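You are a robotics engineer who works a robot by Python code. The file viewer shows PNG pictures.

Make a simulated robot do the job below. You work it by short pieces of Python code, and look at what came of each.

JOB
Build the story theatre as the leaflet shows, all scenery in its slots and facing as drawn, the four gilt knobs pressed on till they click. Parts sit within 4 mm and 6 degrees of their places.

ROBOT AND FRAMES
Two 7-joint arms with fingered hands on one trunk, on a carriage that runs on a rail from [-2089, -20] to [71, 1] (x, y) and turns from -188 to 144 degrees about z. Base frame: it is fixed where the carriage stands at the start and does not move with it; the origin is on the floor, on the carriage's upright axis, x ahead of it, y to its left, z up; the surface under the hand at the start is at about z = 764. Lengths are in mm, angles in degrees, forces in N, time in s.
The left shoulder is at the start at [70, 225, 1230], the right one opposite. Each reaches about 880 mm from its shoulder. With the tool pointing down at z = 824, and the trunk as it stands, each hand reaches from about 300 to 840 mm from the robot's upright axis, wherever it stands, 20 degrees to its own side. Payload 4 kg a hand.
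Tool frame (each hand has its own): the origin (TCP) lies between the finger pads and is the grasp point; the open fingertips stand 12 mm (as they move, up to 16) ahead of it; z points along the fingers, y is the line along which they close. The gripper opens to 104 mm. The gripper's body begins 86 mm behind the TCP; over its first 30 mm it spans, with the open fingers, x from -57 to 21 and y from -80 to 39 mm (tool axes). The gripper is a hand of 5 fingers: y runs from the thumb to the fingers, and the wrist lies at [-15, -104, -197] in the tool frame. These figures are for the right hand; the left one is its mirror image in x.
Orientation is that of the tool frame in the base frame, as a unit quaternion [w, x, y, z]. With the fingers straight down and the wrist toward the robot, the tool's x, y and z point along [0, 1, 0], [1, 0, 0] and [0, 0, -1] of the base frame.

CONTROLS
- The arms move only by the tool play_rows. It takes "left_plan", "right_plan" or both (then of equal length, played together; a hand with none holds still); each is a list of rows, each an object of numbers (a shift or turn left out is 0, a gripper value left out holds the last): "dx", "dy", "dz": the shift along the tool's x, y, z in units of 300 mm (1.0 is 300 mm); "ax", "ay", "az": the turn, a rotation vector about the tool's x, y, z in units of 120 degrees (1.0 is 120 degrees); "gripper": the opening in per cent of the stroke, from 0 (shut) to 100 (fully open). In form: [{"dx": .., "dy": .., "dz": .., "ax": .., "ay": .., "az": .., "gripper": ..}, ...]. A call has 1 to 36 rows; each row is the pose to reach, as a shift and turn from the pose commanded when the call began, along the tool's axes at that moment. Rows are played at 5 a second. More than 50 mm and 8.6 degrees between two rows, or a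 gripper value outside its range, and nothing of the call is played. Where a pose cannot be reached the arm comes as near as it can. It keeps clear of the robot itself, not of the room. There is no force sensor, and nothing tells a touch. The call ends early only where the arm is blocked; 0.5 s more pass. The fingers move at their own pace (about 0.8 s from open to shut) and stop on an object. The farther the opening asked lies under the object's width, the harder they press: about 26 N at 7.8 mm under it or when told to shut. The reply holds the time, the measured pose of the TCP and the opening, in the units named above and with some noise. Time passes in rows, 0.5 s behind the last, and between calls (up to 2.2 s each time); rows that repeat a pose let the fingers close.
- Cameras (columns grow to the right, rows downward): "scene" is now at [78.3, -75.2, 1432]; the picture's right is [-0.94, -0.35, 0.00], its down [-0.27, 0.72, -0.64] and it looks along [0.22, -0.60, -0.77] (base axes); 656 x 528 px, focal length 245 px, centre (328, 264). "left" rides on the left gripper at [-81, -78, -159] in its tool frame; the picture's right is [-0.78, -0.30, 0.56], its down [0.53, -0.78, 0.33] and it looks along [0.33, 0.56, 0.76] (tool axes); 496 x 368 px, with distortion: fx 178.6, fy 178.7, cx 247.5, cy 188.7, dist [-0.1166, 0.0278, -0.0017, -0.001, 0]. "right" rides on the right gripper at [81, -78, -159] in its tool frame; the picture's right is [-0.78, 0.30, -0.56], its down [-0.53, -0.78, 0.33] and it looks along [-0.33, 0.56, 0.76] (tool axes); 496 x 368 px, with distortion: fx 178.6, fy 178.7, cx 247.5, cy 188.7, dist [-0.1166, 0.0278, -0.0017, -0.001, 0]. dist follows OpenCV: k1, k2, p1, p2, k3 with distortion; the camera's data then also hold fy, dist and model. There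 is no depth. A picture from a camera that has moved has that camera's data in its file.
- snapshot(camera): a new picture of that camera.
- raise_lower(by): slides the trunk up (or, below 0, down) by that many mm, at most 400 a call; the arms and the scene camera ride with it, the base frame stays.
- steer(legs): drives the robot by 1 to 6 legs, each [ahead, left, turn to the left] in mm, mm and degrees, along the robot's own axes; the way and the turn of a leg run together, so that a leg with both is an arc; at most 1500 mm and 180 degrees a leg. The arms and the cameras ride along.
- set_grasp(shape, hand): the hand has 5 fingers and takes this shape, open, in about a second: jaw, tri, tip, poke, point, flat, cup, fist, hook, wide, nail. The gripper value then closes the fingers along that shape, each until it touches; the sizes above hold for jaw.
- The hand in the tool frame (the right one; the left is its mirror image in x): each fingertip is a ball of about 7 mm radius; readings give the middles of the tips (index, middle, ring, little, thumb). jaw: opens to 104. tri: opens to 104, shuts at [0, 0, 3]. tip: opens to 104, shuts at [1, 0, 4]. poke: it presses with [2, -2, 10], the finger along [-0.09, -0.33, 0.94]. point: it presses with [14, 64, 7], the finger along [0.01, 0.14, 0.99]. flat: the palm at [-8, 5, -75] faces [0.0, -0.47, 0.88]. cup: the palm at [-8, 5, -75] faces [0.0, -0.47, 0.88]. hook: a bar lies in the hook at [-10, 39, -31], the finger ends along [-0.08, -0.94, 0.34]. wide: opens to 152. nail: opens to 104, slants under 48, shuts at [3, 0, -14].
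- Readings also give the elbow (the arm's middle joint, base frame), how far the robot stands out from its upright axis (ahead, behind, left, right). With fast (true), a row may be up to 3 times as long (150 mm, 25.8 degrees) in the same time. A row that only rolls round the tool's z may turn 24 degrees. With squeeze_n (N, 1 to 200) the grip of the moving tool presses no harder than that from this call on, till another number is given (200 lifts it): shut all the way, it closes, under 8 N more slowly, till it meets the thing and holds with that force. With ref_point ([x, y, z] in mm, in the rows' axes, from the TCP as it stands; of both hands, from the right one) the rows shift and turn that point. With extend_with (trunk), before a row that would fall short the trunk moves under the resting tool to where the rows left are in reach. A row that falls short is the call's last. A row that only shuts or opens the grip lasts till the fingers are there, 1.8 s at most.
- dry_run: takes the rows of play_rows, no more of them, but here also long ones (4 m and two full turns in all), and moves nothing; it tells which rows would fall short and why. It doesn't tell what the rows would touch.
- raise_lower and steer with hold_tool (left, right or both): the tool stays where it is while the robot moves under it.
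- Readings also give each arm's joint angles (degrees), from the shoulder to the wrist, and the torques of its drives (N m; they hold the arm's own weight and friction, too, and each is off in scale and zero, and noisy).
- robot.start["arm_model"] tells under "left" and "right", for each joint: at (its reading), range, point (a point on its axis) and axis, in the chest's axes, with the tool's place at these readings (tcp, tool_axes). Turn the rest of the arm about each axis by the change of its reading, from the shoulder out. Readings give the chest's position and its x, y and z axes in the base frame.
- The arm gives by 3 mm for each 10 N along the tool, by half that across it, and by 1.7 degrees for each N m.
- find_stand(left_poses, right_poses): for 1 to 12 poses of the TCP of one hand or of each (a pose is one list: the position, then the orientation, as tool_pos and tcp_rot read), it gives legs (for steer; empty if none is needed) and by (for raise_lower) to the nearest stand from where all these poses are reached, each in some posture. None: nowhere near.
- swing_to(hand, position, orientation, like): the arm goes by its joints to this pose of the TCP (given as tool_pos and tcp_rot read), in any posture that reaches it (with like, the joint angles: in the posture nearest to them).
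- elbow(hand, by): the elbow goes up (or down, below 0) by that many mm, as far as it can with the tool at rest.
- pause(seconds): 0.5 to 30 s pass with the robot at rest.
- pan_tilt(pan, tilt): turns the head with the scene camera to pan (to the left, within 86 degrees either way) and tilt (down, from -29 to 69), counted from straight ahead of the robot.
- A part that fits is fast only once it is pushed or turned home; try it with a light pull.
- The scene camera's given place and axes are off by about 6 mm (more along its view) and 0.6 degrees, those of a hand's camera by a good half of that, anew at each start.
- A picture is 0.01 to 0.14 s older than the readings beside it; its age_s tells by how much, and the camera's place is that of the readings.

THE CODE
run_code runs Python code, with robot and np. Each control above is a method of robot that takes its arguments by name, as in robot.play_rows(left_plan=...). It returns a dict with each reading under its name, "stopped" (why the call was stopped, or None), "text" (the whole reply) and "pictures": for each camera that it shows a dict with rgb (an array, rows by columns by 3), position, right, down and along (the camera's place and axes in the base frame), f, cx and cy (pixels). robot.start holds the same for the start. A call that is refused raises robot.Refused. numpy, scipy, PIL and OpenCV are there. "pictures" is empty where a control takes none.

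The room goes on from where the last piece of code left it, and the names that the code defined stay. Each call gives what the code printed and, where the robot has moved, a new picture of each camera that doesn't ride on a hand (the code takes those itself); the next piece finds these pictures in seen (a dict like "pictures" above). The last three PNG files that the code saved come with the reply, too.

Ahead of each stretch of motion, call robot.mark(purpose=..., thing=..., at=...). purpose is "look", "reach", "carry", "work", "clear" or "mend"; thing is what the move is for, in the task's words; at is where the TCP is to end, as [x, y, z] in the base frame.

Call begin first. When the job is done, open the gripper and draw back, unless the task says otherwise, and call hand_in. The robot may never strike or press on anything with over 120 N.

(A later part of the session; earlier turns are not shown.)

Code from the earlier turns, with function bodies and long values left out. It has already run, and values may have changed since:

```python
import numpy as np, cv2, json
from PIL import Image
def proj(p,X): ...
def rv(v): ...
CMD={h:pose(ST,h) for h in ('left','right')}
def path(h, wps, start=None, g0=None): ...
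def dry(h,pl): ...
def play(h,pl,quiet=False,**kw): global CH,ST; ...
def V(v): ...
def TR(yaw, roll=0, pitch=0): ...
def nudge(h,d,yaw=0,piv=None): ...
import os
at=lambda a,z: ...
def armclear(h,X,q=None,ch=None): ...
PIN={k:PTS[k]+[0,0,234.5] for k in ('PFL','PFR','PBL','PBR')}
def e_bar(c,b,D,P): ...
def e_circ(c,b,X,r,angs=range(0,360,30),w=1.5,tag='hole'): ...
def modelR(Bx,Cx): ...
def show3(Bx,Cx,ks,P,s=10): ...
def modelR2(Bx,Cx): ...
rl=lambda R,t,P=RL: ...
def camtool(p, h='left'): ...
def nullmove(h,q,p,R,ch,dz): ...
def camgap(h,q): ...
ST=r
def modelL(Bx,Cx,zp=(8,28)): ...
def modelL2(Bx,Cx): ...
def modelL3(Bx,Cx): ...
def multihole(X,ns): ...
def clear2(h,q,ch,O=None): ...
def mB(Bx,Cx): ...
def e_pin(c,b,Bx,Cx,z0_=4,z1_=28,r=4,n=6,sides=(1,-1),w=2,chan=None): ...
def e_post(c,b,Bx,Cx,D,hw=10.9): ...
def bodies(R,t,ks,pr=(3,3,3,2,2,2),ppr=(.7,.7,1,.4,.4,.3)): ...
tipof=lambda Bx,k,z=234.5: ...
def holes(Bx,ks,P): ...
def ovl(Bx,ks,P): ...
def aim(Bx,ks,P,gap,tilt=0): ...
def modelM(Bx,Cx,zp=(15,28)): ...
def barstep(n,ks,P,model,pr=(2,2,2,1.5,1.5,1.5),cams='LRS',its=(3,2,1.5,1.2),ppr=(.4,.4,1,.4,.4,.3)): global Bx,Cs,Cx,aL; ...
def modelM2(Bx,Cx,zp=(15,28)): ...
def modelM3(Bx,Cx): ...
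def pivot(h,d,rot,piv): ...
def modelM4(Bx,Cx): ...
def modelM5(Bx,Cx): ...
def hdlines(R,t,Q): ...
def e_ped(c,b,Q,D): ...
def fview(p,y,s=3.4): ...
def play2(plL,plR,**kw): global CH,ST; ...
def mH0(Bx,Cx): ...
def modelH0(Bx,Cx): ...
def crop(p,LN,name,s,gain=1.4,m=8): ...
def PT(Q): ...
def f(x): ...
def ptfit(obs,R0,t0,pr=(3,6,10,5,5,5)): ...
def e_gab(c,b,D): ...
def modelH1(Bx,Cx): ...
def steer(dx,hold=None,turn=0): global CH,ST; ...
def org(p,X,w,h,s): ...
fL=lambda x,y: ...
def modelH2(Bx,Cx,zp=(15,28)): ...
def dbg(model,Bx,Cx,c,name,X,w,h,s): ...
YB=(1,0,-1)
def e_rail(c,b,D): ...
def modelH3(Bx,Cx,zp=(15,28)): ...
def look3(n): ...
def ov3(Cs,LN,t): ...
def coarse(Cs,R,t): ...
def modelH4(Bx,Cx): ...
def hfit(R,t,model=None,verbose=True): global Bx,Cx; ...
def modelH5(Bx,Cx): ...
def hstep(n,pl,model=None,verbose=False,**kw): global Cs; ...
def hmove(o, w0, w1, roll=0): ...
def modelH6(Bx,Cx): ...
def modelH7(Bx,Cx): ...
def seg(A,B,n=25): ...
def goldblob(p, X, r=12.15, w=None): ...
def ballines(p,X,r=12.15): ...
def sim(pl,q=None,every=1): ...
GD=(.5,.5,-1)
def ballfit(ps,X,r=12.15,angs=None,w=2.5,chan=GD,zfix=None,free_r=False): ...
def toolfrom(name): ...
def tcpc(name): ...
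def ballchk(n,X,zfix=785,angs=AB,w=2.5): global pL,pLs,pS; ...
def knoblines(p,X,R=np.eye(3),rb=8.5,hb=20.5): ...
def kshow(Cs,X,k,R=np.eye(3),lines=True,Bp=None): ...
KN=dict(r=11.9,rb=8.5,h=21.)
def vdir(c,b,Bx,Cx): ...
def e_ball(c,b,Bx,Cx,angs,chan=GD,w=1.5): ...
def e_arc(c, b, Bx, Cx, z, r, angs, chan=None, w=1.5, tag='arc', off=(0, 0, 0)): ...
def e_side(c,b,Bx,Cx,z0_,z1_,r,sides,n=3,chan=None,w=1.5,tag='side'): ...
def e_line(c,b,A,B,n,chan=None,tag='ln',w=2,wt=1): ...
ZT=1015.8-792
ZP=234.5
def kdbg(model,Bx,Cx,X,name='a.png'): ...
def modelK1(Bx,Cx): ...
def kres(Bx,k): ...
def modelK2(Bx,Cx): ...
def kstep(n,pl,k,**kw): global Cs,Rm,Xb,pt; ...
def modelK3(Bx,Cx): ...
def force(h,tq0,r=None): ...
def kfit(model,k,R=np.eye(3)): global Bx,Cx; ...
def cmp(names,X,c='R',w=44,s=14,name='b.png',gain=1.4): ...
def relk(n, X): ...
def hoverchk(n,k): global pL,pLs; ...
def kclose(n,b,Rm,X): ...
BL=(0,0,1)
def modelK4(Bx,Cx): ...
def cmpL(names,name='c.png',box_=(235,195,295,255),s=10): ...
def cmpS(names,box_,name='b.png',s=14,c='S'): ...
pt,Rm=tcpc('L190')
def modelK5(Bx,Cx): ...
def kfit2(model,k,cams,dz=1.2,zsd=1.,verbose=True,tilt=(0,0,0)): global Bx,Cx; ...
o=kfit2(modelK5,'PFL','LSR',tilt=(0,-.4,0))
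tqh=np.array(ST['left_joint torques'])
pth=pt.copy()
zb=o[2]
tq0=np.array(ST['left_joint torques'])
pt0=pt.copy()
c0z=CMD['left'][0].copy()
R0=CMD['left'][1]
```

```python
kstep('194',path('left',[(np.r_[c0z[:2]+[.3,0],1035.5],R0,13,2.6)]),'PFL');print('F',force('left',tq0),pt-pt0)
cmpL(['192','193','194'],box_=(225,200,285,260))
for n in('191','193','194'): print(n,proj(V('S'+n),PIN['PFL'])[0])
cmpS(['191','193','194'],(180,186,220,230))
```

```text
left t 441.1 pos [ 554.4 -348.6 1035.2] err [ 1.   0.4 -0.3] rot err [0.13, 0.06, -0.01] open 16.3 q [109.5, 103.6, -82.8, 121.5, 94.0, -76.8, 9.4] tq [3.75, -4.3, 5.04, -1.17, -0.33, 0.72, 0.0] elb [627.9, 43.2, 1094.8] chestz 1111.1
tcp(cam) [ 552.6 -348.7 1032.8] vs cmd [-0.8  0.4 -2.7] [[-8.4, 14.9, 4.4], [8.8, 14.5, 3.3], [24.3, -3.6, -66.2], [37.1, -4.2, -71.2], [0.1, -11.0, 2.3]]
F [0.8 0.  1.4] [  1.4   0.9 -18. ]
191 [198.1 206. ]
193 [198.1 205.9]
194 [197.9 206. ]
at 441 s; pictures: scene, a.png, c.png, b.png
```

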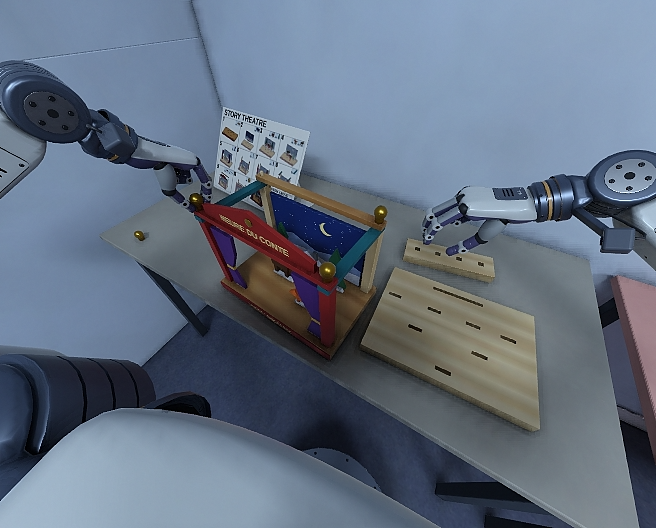

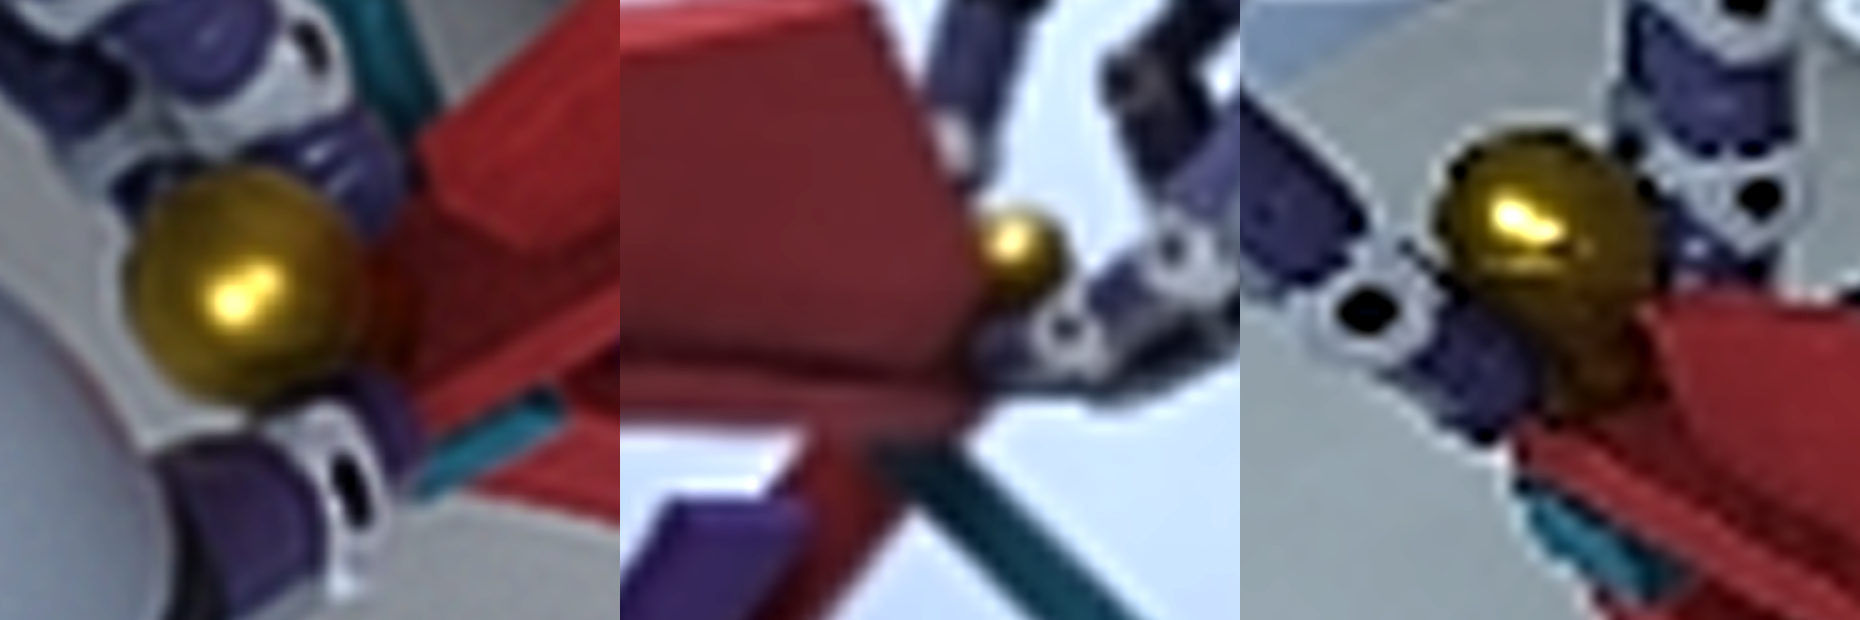

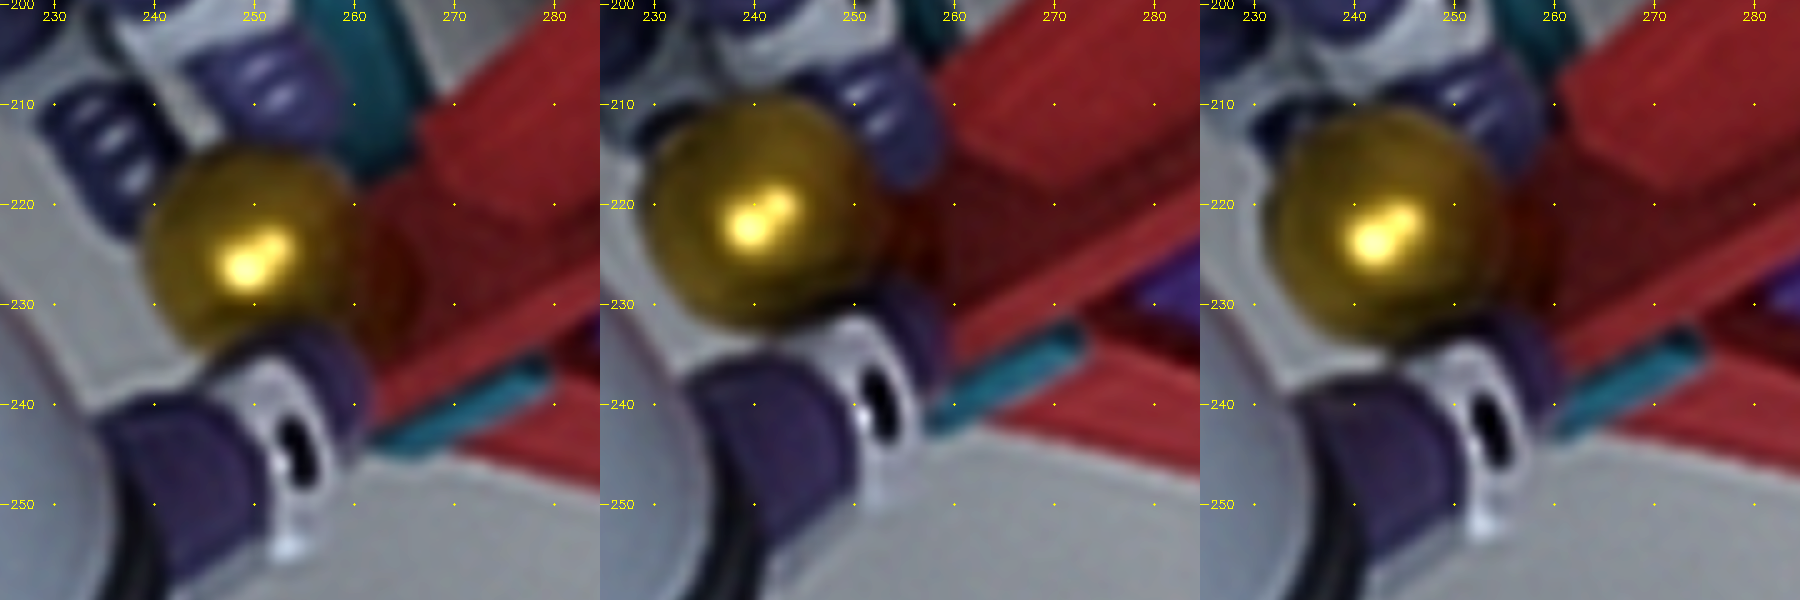

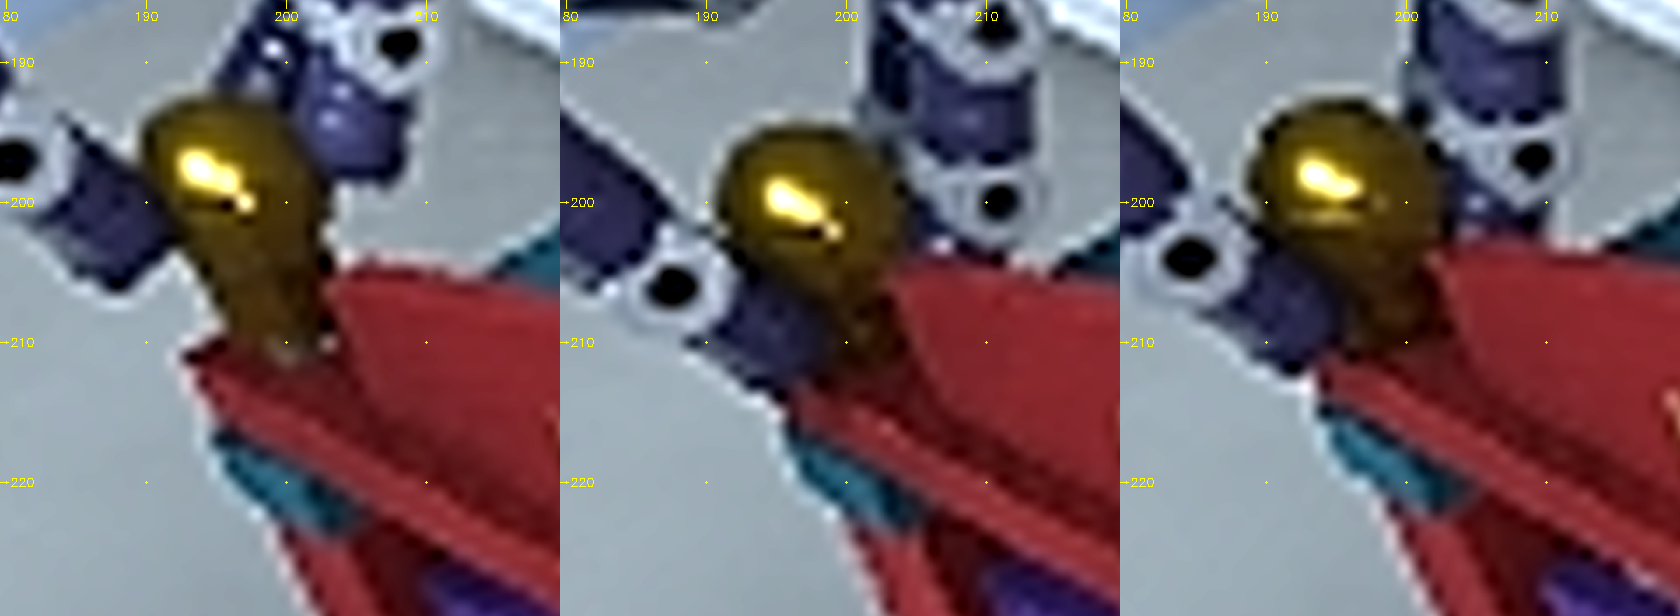

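```python
robot.mark(purpose='work',thing='gilt knob',at=[552.,-349.,1027.])
pb=np.r_[c0z[:2]+[.6,.2],1026]
play('left',path('left',[(pb,R0,13,3)]),quiet=True);print('F',force('left',tq0))
robot.mark(purpose='clear',thing='gilt knob',at=[556.,-349.,1072.])
play('left',path('left',[(pb+[0,0,2],R0,35),(pb+[0,0,2],R0,35),(pb+[0,0,14],R0,35,12),(pb+[3,0,46],R0,35,32)]))
Cs=look3('195');cmpS(['191','194','195'],(180,186,220,230));print(proj(Cs['S'],PIN['PFL'])[0])
for yk,yp in((55,20),(65,20)):
    RK=TR(yk,0,1.5);RP=TR(yp,0,1.5);print('--',yk)
    plA=path('left',[((660,-345,1070),TR(12,0,1.5),40,46),((860,-336,980),TR(yk-12,0,1.5),40,46),(at('K1',880),RK,40,46),(at('K1',830),RK,40,30)])
    q1=sim(plA,every=3)
    pl2=path('left',[(at('K1',789),RK),(at('K1',830),RK),((800,-420,980),TR(yk-15,0,1.5)),((620,-505,1068),RP),(at('PBL',1066),RP),(at('PBL',1036),RP)],start=plA[-1][:2])
    q2=sim(pl2,q1,every=3)
print(dry('left',plA+pl2))
```

```text
F [ 0.3 -0.3 -5.9]
left t 444.0 pos [ 556.  -347.1 1070.2] err [-0.7  1.7 -1.8] rot err [-0.1, 0.07, -0.01] open 35.8 q [110.4, 100.8, -77.5, 118.6, 96.3, -82.2, 9.8] tq [3.11, -4.17, 4.76, -1.39, -0.29, 0.54, 0.06] elb [631.4, 30.2, 1098.9] chestz 1111.2
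[198.1 206. ]
-- 55
[ 591. -348. 1071.] [110. 102. -77. 115.  94. -83.  10.] e 0.0 m 29 cam 107 clr 250
[ 700. -343. 1052.] [108. 103. -80. 103.  85. -80.  11.] e 0.0 m 35 cam 107 clr 262
[ 820. -338.  998.] [104. 102. -86.  86.  76. -70.  15.] e 0.0 m 45 cam 107 clr 279
[ 910. -335.  930.] [ 99.  96. -95.  66.  77. -56.  17.] e 0.0 m 51 cam 107 clr 295
[ 961. -333.  855.] [  91.   87. -105.   48.   91.  -41.   14.] e 0.0 m 42 cam 107 clr 289
[ 961. -333.  830.] [  87.   86. -108.   47.   95.  -37.   14.] e 0.0 m 39 cam 107 clr 283
[ 961. -333.  789.] [  80.   82. -111.   43.  105.  -30.   11.] e 0.2 m 36 cam 107 clr 272
[ 907. -362.  880.] [  98.   91. -104.   64.   79.  -47.   23.] e 0.1 m 43 cam 107 clr 269
[ 827. -406.  955.] [104.  92. -97.  79.  72. -62.  26.] e 0.0 m 50 cam 107 clr 232
[ 740. -448. 1009.] [108.  88. -93.  88.  72. -71.  28.] e 0.0 m 44 cam 107 clr 202
[ 650. -491. 1053.] [110.  81. -90.  93.  75. -76.  30.] e 0.0 m 39 cam 107 clr 193
[ 542. -526. 1066.] [111.  71. -90. 100.  74. -80.  43.] e 0.0 m 35 cam 107 clr 178
[ 542. -526. 1036.] [108.  73. -92. 102.  72. -76.  45.] e 0.0 m 39 cam 107 clr 158
-- 65
[ 591. -348. 1071.] [110. 102. -77. 115.  94. -83.  10.] e 0.0 m 29 cam 107 clr 250
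[ 693. -344. 1055.] [108. 103. -79. 104.  84. -81.  13.] e 0.0 m 34 cam 107 clr 261
[ 793. -339. 1010.] [104. 103. -85.  92.  73. -74.  22.] e 0.0 m 41 cam 107 clr 262
[ 885. -335.  955.] [100.  97. -91.  75.  68. -64.  31.] e 0.0 m 50 cam 107 clr 279
[ 961. -333.  880.] [  93.   87. -101.   52.   76.  -49.   32.] e 0.1 m 46 cam 107 clr 284
[ 961. -333.  830.] [  86.   85. -106.   49.   82.  -41.   34.] e 0.0 m 41 cam 107 clr 273
[ 961. -333.  789.] [  80.   82. -109.   46.   88.  -34.   34.] e 0.1 m 38 cam 107 clr 262
[ 907. -362.  880.] [  95.   90. -102.   66.   70.  -51.   39.] e 0.1 m 45 cam 107 clr 255
[ 827. -406.  955.] [102.  91. -95.  81.  65. -66.  40.] e 0.0 m 49 cam 107 clr 217
[ 740. -448. 1009.] [106.  87. -91.  89.  68. -74.  37.] e 0.0 m 41 cam 107 clr 195
[ 650. -491. 1053.] [109.  80. -88.  93.  74. -77.  32.] e 0.0 m 38 cam 107 clr 191
[ 542. -526. 1066.] [109.  71. -88. 100.  74. -80.  43.] e 0.0 m 35 cam 107 clr 177
[ 542. -526. 1036.] [107.  73. -89. 102.  72. -77.  44.] e 0.0 m 38 cam 107 clr 157
every row is in reach
left fingertips at the last pose, as now bent (base frame): [[543.0, -553.0, 1032.0], [558.0, -547.0, 1032.0], [563.0, -510.0, 1091.0], [573.0, -505.0, 1097.0], [533.0, -502.0, 1032.0]]
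at 444 s; pictures: scene, b.png
```

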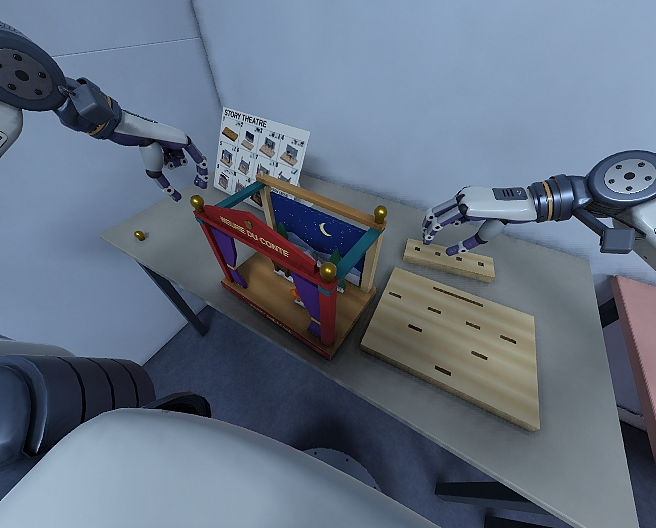

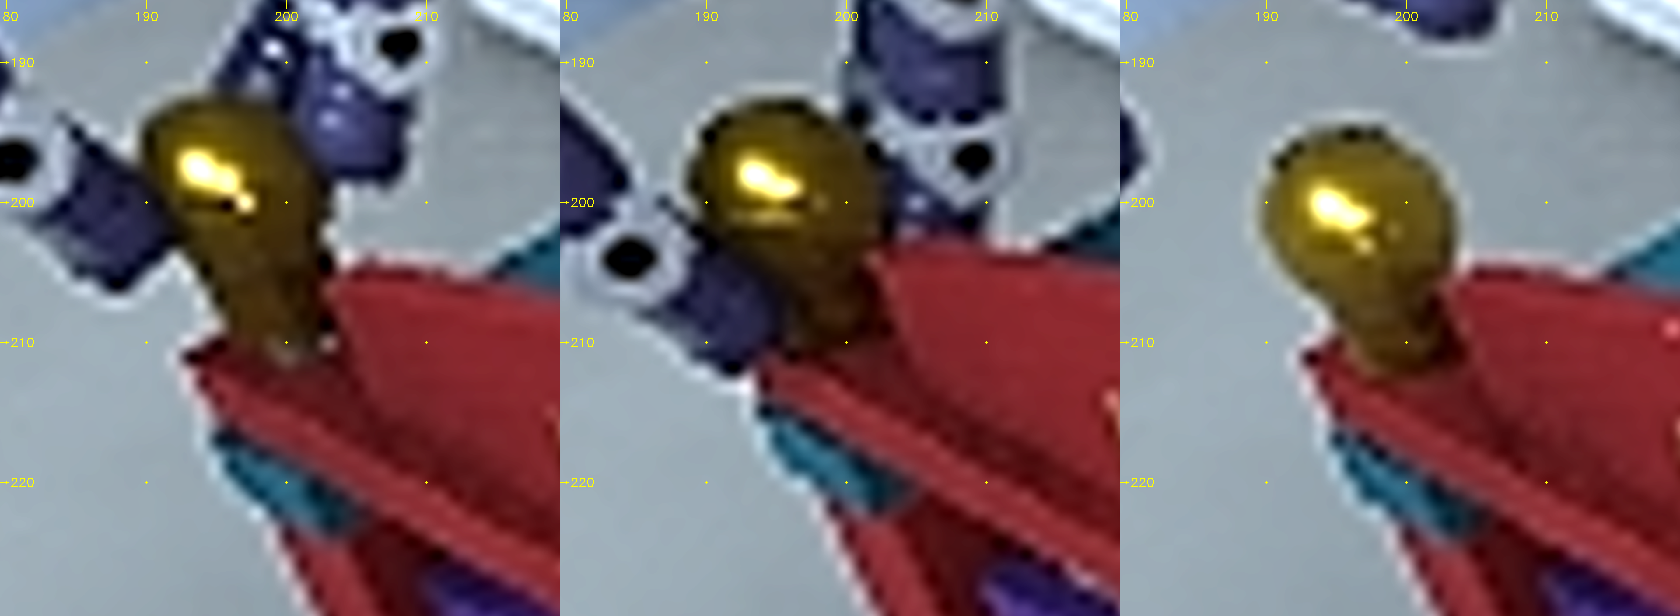

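```python
robot.mark(purpose='reach',thing='gilt knob',at=[961.,-333.,790.])
RK=TR(55,0,1.5)
plA=path('left',[((660,-345,1070),TR(12,0,1.5),40,46),((860,-336,980),TR(43,0,1.5),40,46),(at('K1',880),RK,40,46),(at('K1',830),RK,40,30)])
play('left',plA)
BOFF=np.array([1.3,2.3,5.0])
X,d=hoverchk('196','K1')
```

```text
left t 447.3 pos [ 962.2 -334.6  830.6] err [ 1.2 -1.2  0.6] rot err [0.11, -0.06, 0.18] open 39.7 q [81.1, 85.1, -101.0, 45.8, 94.8, -37.6, 13.5] tq [6.25, 2.18, 3.58, -1.7, -0.3, 0.54, 0.03] elb [643.3, -60.7, 1103.2] chestz 1112.0
[ 959.  -333.9  785. ] 11.448772893304785 19 0.048792764094409885 tcp [ 959.5 -334.1  828.6] move [ -3.2   0.5 -38.7]
at 447 s; pictures: scene, a.png
```

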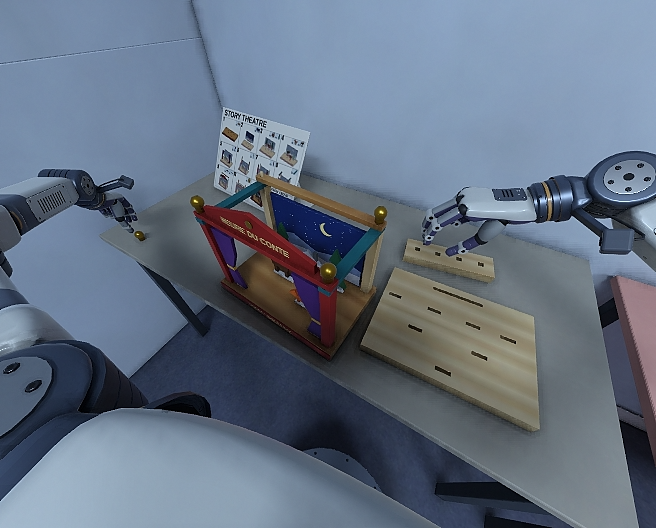

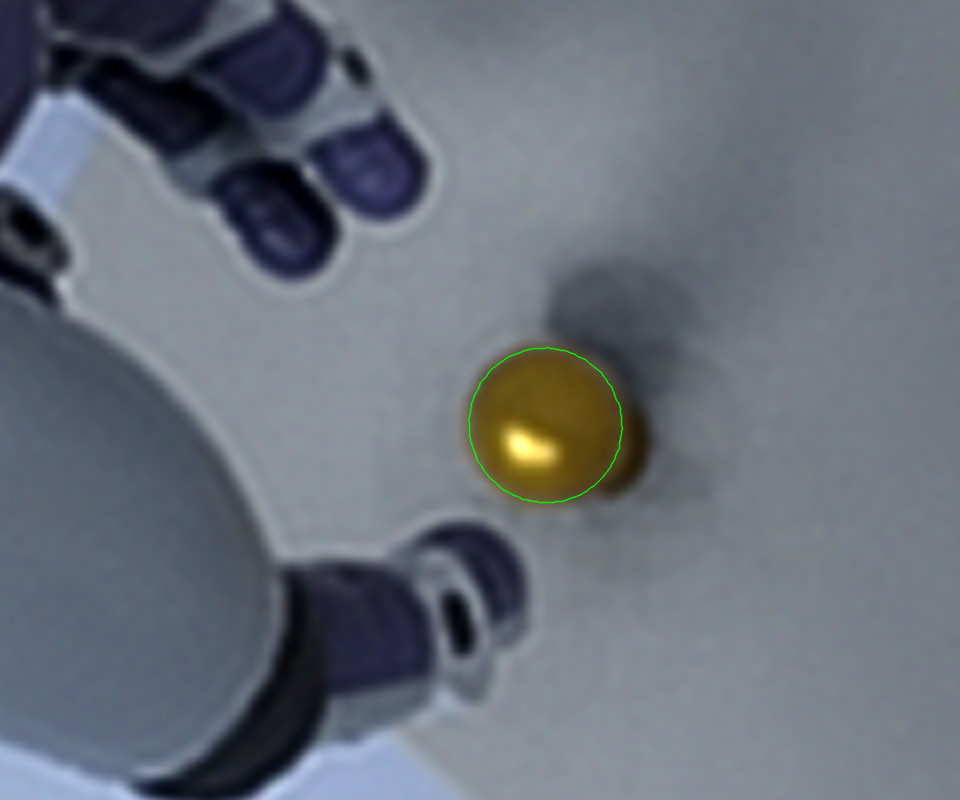

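```python
p0=CMD['left'][0]
play('left',path('left',[(p0+[d[0],d[1],-16],RK,37,20),(p0+[d[0],d[1],d[2]],RK,31,12)]))
X2,b,Rm=ballchk('197',X)
```

```text
left t 448.4 pos [ 957.9 -332.5  791.5] err [0.2 0.3 0.2] rot err [0.11, -0.06, 0.18] open 32.5 q [74.6, 83.5, -102.9, 45.1, 100.2, -31.3, 13.8] tq [6.45, 3.89, 3.34, -1.96, -0.3, 0.55, 0.05] elb [640.9, -68.9, 1091.8] chestz 1112.0
[ 958.2 -334.   785. ] 11.67 18 0.14 in tool [1.2 3.4 4.1] tcp [ 954.7 -333.1  789. ] [[-9.3, 23.1, 3.7], [8.8, 23.5, 3.7], [25.5, -7.1, -54.8], [35.4, -8.3, -61.0], [0.0, -23.7, 2.9]]
at 448 s; pictures: scene, a.png
```

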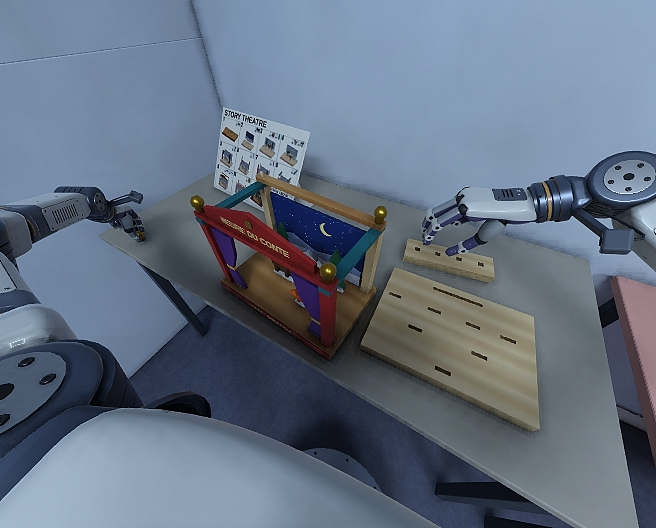

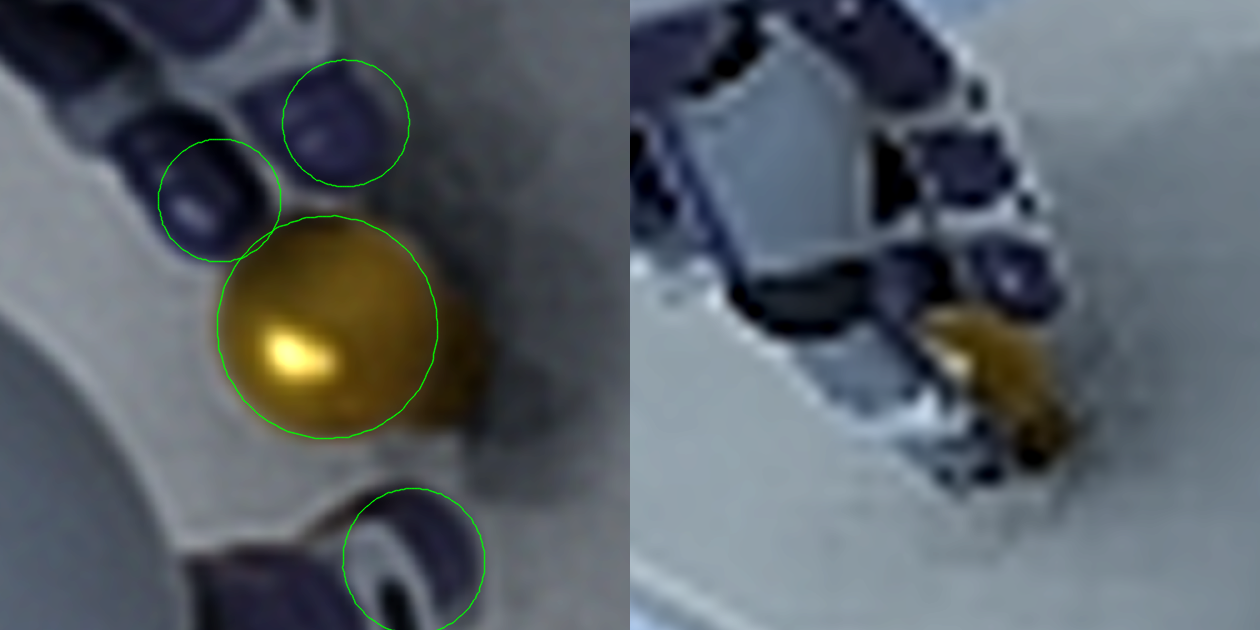

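```python
X2,b,Rm=kclose('198',b,Rm,X2)
```

```text
left t 450.2 pos [ 958.  -332.6  791.6] err [-0.5  0.8  0.3] rot err [0.11, -0.06, 0.18] open 19.8 q [74.6, 83.4, -102.8, 45.0, 100.2, -31.3, 13.8] tq [6.3, 4.0, 3.41, -2.15, -0.23, 0.53, 0.01] elb [640.9, -68.9, 1091.8] chestz 1112.0
[ 958.5 -333.7  785. ] 11.63 11 0.49 in tool [1.9 3.1 4.1] tcp [ 954.8 -333.4  789. ] [[-10.2, 17.2, 3.7], [8.5, 18.8, 3.0], [25.0, -6.7, -64.9], [36.7, -6.3, -70.6], [-0.8, -14.3, 2.2]]
at 450 s; pictures: scene, a.png
```

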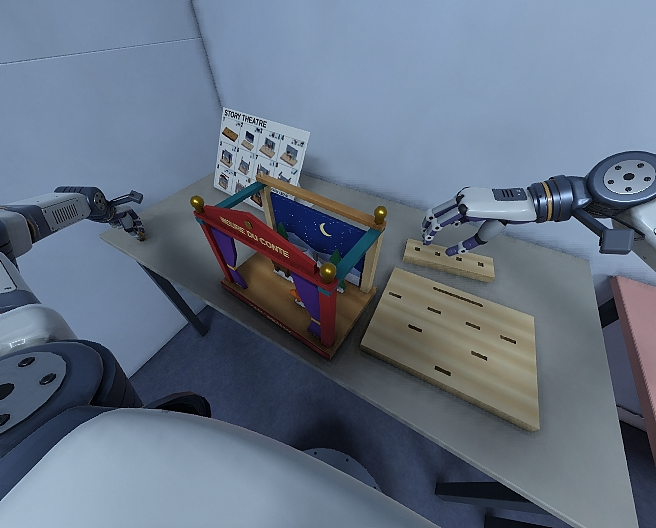

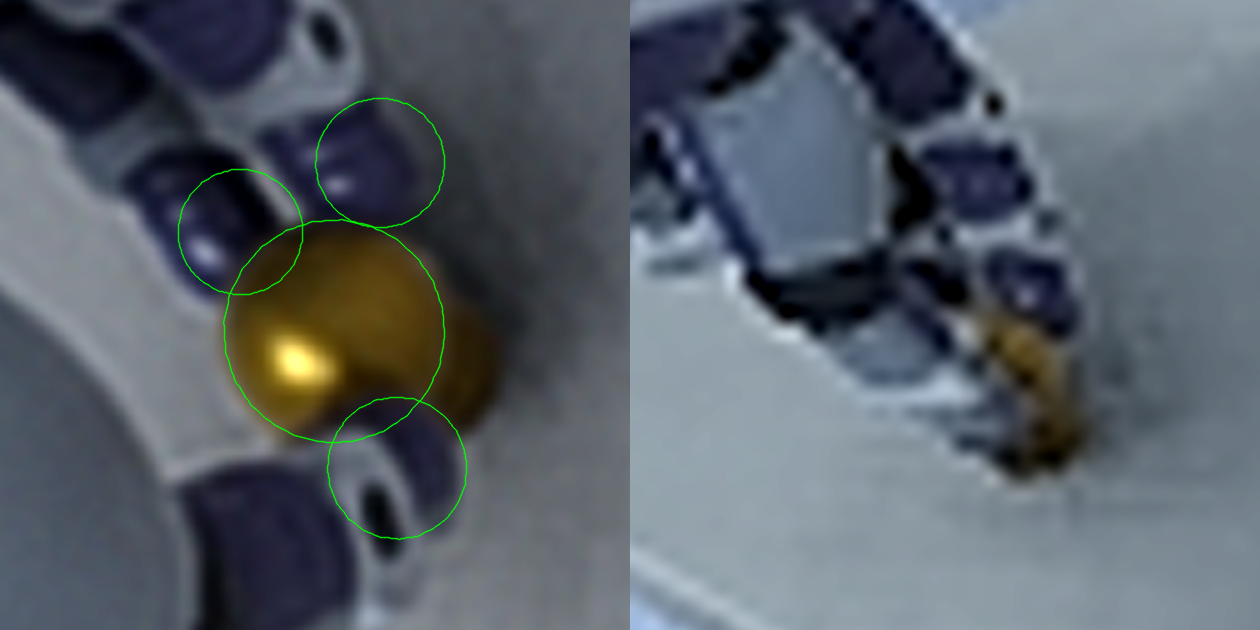

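```python
GB=b.copy();RP=TR(-15,0,1.5);tgt=at('PBL',1057.5)-RP@GB+[1.5,0,0];print(tgt)
robot.mark(purpose='carry',thing='gilt knob',at=[float(v) for v in np.round(at('PBL',1042))])
p0=CMD['left'][0]
pl=path('left',[(p0+[0,0,12],RK,None,12),(p0+[-4,-2,42],RK,None,30),((800,-420,980),TR(25,0,1.5),None,44),((620,-505,1070),TR(-8,0,1.5),None,44),(tgt+[8,2,9],RP,None,30),(tgt,RP,None,12)])
sim(pl,every=4)
play('left',pl);print(ST['left_fingertips'])
Cs=look3('199');pt,Rm=tcpc('L199');Xb=pt+Rm@GB;print(pt,Xb)
Image.fromarray(np.vstack([kshow(Cs,Xb,'PBL',lines=False),kshow(Cs,Xb,'PBL')])).save('a.png');os.remove('t.png')
```

```text
[ 542.1 -522.8 1061.5]
[ 958. -333.  803.] [  76.   84. -102.   45.   99.  -33.   13.] e 0.0 m 43 cam 107 clr 276
[ 903. -364.  882.] [ 88.  91. -95.  63.  84. -46.  15.] e 0.1 m 52 cam 107 clr 273
[ 800. -420.  980.] [ 96.  91. -85.  77.  84. -62.   5.] e 0.0 m 53 cam 107 clr 243
[ 656. -488. 1052.] [102.  81. -80.  84.  92. -73.  -4.] e 0.0 m 42 cam 107 clr 209
[ 550. -521. 1070.] [102.  73. -79.  89.  96. -74.  -4.] e 0.0 m 41 cam 107 clr 185
[ 542. -523. 1061.] [102.  74. -80.  91.  95. -73.  -2.] e 0.1 m 42 cam 107 clr 178
left t 454.5 pos [ 542.  -524.4 1063. ] err [-0.1 -1.6  1.5] rot err [0.0, 0.04, 0.18] open 20.4 q [99.8, 73.4, -77.4, 91.1, 94.7, -73.4, -1.8] tq [9.49, -1.86, 5.28, 0.06, -0.13, 0.72, 0.02] elb [633.8, -128.5, 1136.9] chestz 1112.1
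[[-9.1, 15.7, 2.9], [8.5, 18.8, 3.0], [24.6, -4.1, -65.3], [36.3, -6.3, -70.3], [-0.2, -14.5, 1.3]]
[ 538.5 -524.  1061.2] [ 539.5 -527.6 1057.2]
at 455 s; pictures: scene, a.png
```

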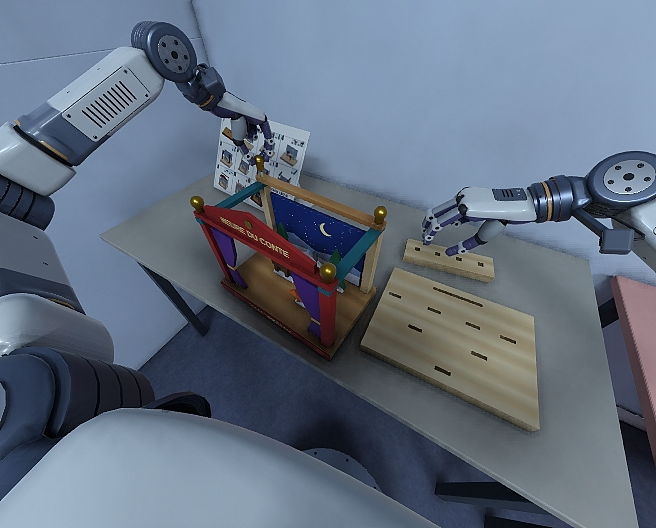

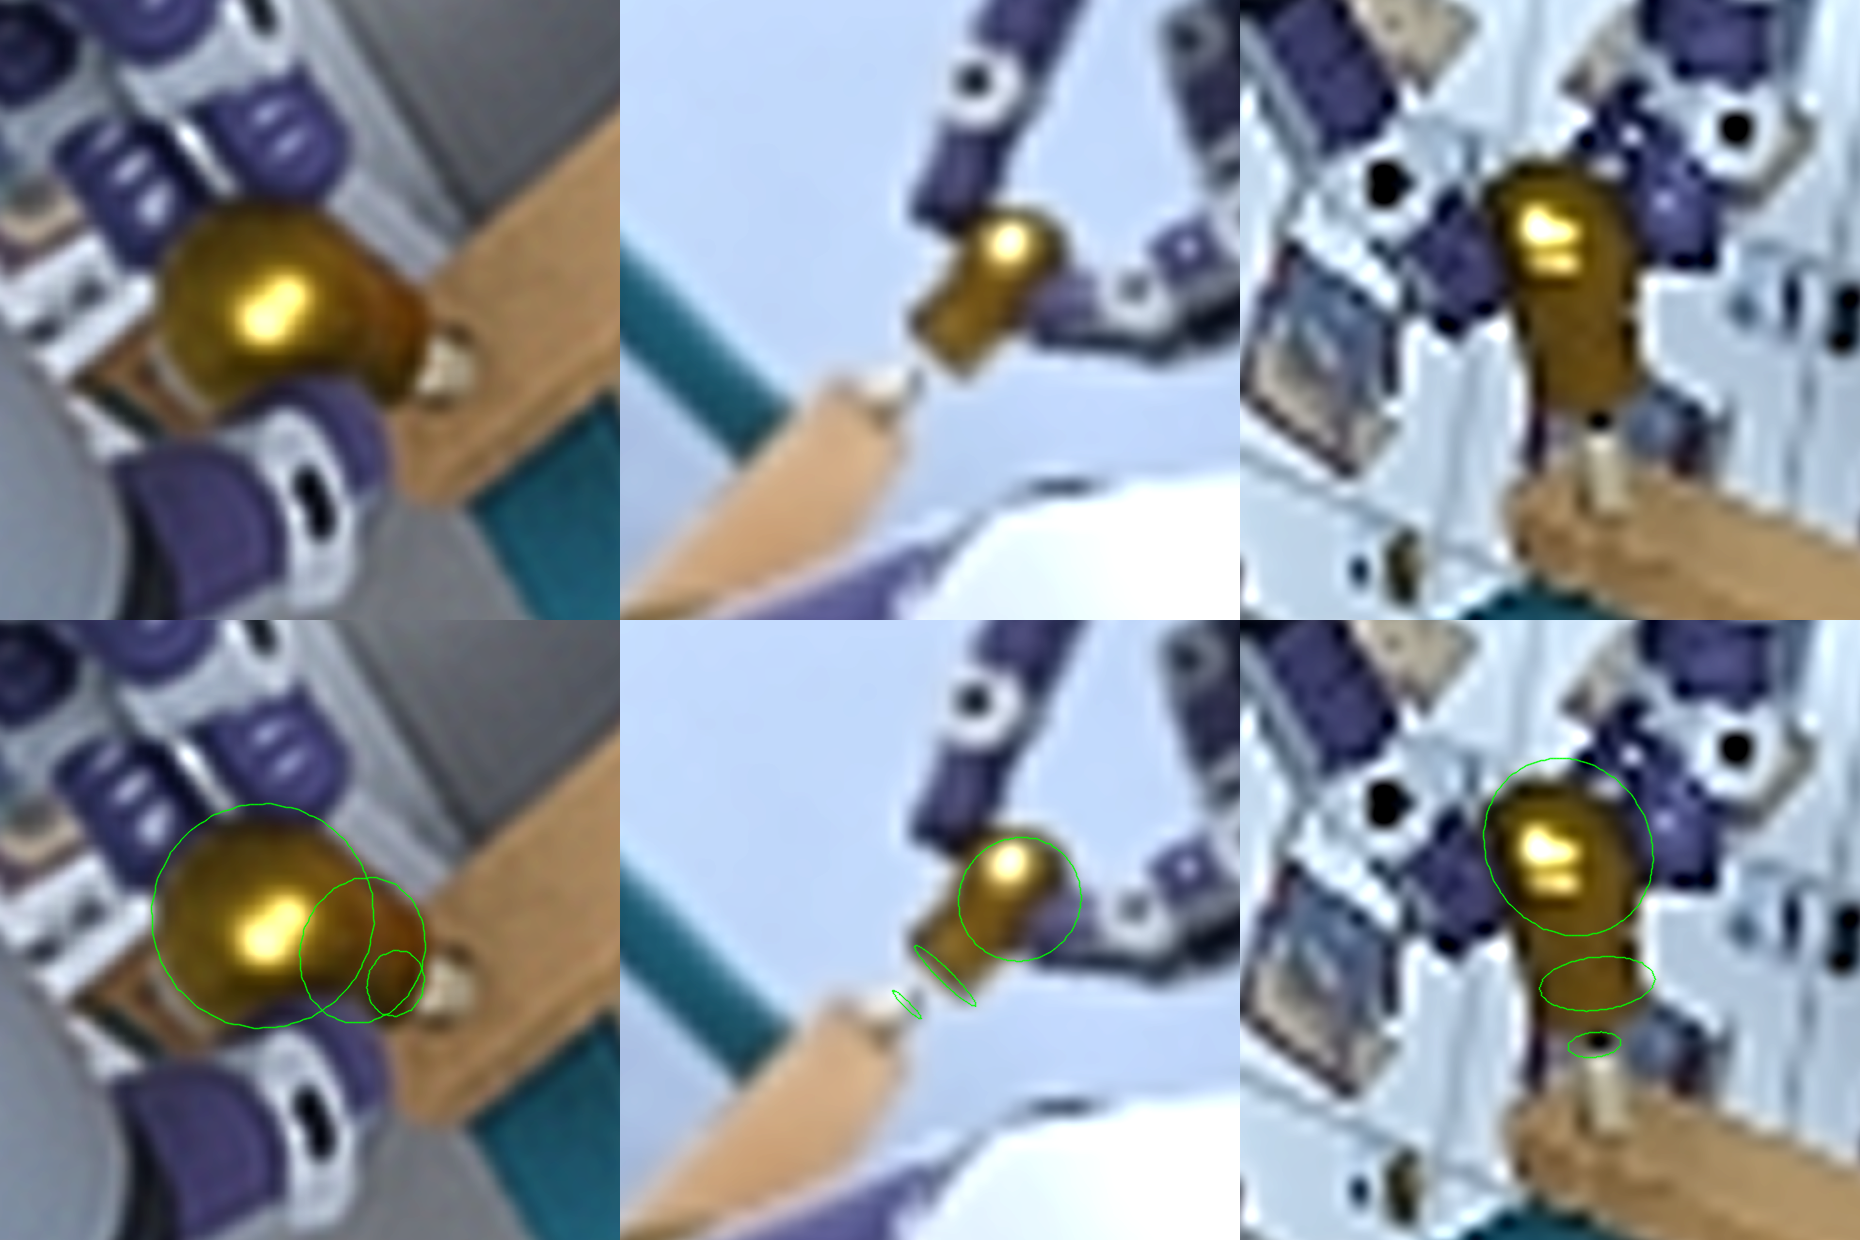

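```python
def modelK6(Bx,Cx):
    k='PBL';h,rb=KN['h'],KN['rb']
    m=e_ball('S','knob',Bx,Cx,range(-30,16,12),BL)+e_side('S','knob',Bx,Cx,-h+2,-h+8,rb,(-1,1),chan=BL)+e_arc('S','knob',Bx,Cx,-h,rb,(-45,-25,30),GD)
    m+=e_side('S',k,Bx,Cx,ZP-9.5,ZP-7.5,4,(-1,1),n=2,chan=BL,w=1.2)+e_arc('S',k,Bx,Cx,ZT,4,(-20,20),BL,tag='foot')+e_line('S',k,(-18,-10.8,ZT),(-60,-10.8,ZT),5,YB,'bk',wt=.6)+e_line('S',k,(11.8,10.8,ZT-2),(11.8,10.8,ZT-9),2,YB,'hv',wt=.6)
    m+=e_ball('L','knob',Bx,Cx,list(range(-20,21,10))+list(range(100,130,10)))+e_arc('L','knob',Bx,Cx,-h,rb,range(-15,61,15),(1,0,0))
    m+=e_arc('L',k,Bx,Cx,ZT,4,(-50,-25,0,25,50),(0,.5,.5),tag='foot',w=1.6)+e_line('L',k,(-8,10.8,ZT-11.8),(7,10.8,ZT-11.8),4,YB,'hf',wt=.6)+e_line('L',k,(-28,-10.8,ZT),(-8,-10.8,ZT),5,YB,'hb',wt=.6)+e_line('L',k,(11.8,10.8,ZT-2),(11.8,10.8,ZT-10),3,YB,'hv',wt=.6)
    m+=e_ball('R','knob',Bx,Cx,range(-30,41,14),BL)+e_side('R','knob',Bx,Cx,-h+1,-h+7,rb,(1,-1),chan=BL)+e_arc('R','knob',Bx,Cx,-h,rb,(-40,0,40),BL)+e_line('R',k,(-60,10.8,ZT),(0,10.8,ZT),4,YB,'ht',wt=.6)+e_line('R',k,(-40,-10.8,ZT-11.8),(5,-10.8,ZT-11.8),3,YB,'hb',wt=.6)
    return [e for e in m if e[4]['n']]
o=kfit2(modelK6,'PBL','LSR',dz=1.5);Image.open('a.png').resize((1860,620)).save('a.png')
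```

```text
S:knob:ball 4 -0.12/0.04; S:knob:side-1 3 0.20/0.03; S:knob:side+1 3 -0.06/0.08; S:knob:arc 3 0.16/0.06; S:PBL:side-1 2 -0.68/0.04; S:PBL:side+1 2 0.66/0.01; S:PBL:foot 2 0.01/0.03; S:PBL:bk 5 0.04/0.04; S:PBL:hv 2 0.01/0.13; L:knob:ball 8 -0.03/0.08; L:knob:arc 6 0.06/0.14; L:PBL:foot 5 0.50/0.70; L:PBL:hf 4 0.32/0.04; L:PBL:hb 5 -0.06/0.09; L:PBL:hv 3 -0.10/0.17; R:knob:ball 6 -0.01/0.08; R:knob:side+1 3 0.02/0.02; R:knob:side-1 3 -0.02/0.05; R:knob:arc 3 0.03/0.03; R:PBL:ht 4 0.29/0.17; R:PBL:hb 3 -0.70/0.04
cams {'L': [-0.1, 0.22, -0.06, 0.01, -0.01, -0.01], 'S': [-0.17, -0.07, 0.13, -0.04, -0.03, -0.04], 'R': [-0.13, -0.53, -0.27, 0.02, 0.13, -0.09]}
knob tilt [0.3 0.9] centre [ 540.7 -526.7 1055.5] bottom - pin tip (stage) [-0.5  0.1  7.9] pin-nominal [-0.5 -0.8  0. ]
at 455 s; pictures: a.png
```

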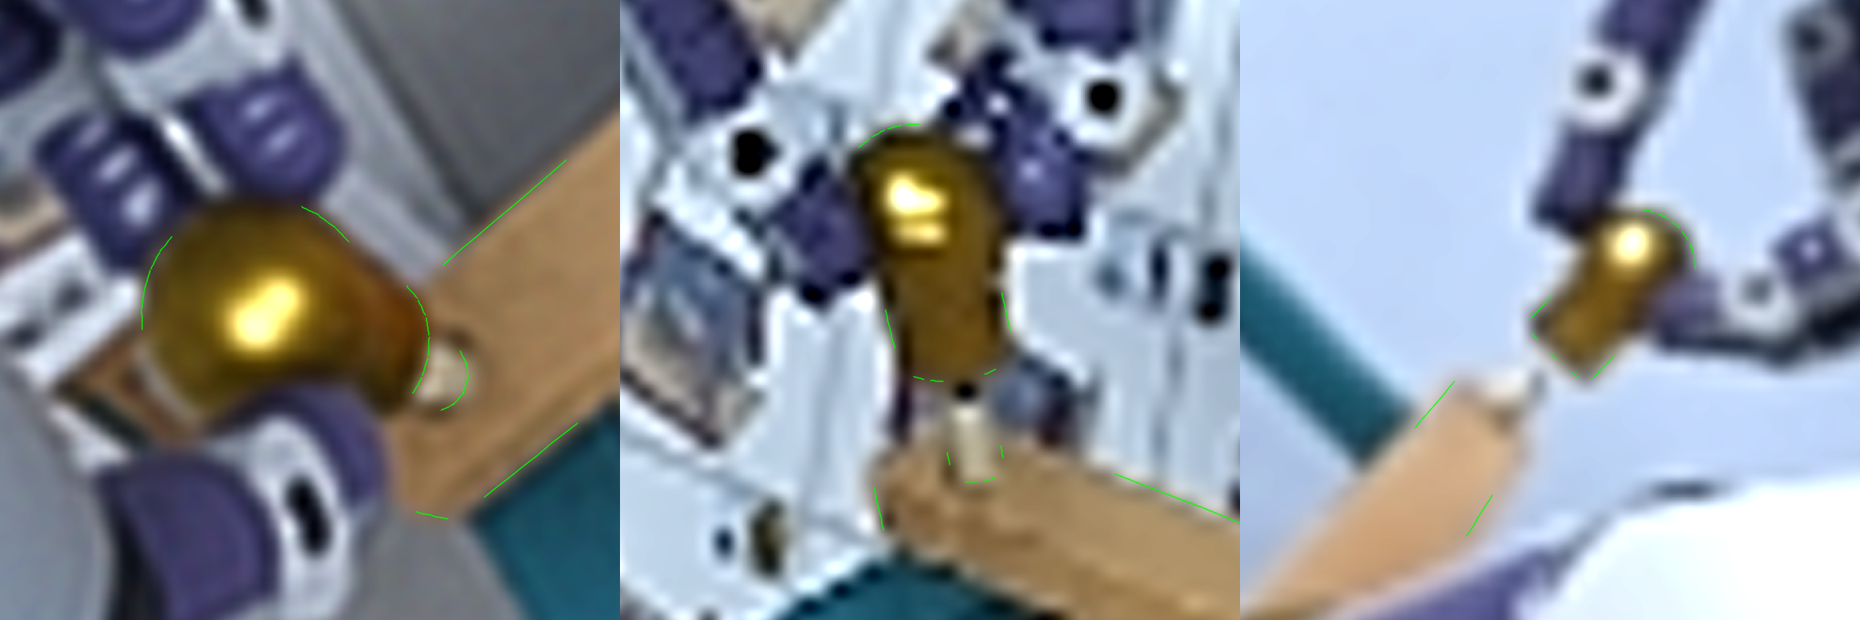

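```python
robot.mark(purpose='work',thing='gilt knob',at=[float(v) for v in np.round(at('PBL',1042))])
tqh=np.array(ST['left_joint torques']);pth=pt.copy();zb=o[2]
kstep('200',path('left',[(*nudge('left',(.5,0,-5.5)),None,3),(*nudge('left',(.5,0,-13.5)),None,2.7)]),'PBL');print('F',force('left',tqh),pt-pth,'bottom',zb+(pt-pth)[2])
```

```text
left t 455.9 pos [ 542.  -523.1 1047.6] err [-0.6 -0.3 -0.4] rot err [0.02, 0.15, 0.18] open 20.4 q [98.6, 74.4, -78.8, 92.2, 94.5, -70.9, -1.9] tq [10.0, -1.51, 5.63, 0.11, 0.0, 0.57, -0.03] elb [631.0, -125.2, 1134.1] chestz 1115.9
tcp(cam) [ 540.6 -522.1 1047.5] vs cmd [-2.1  0.7 -0.5] [[-9.1, 15.7, 2.9], [8.5, 18.8, 3.0], [24.6, -4.1, -65.3], [36.3, -6.3, -70.3], [-0.2, -14.5, 1.3]]
F [0.1 1.5 1.1] [  2.    1.9 -13.7] bottom -5.814233251501491
at 456 s; pictures: scene, a.png
```

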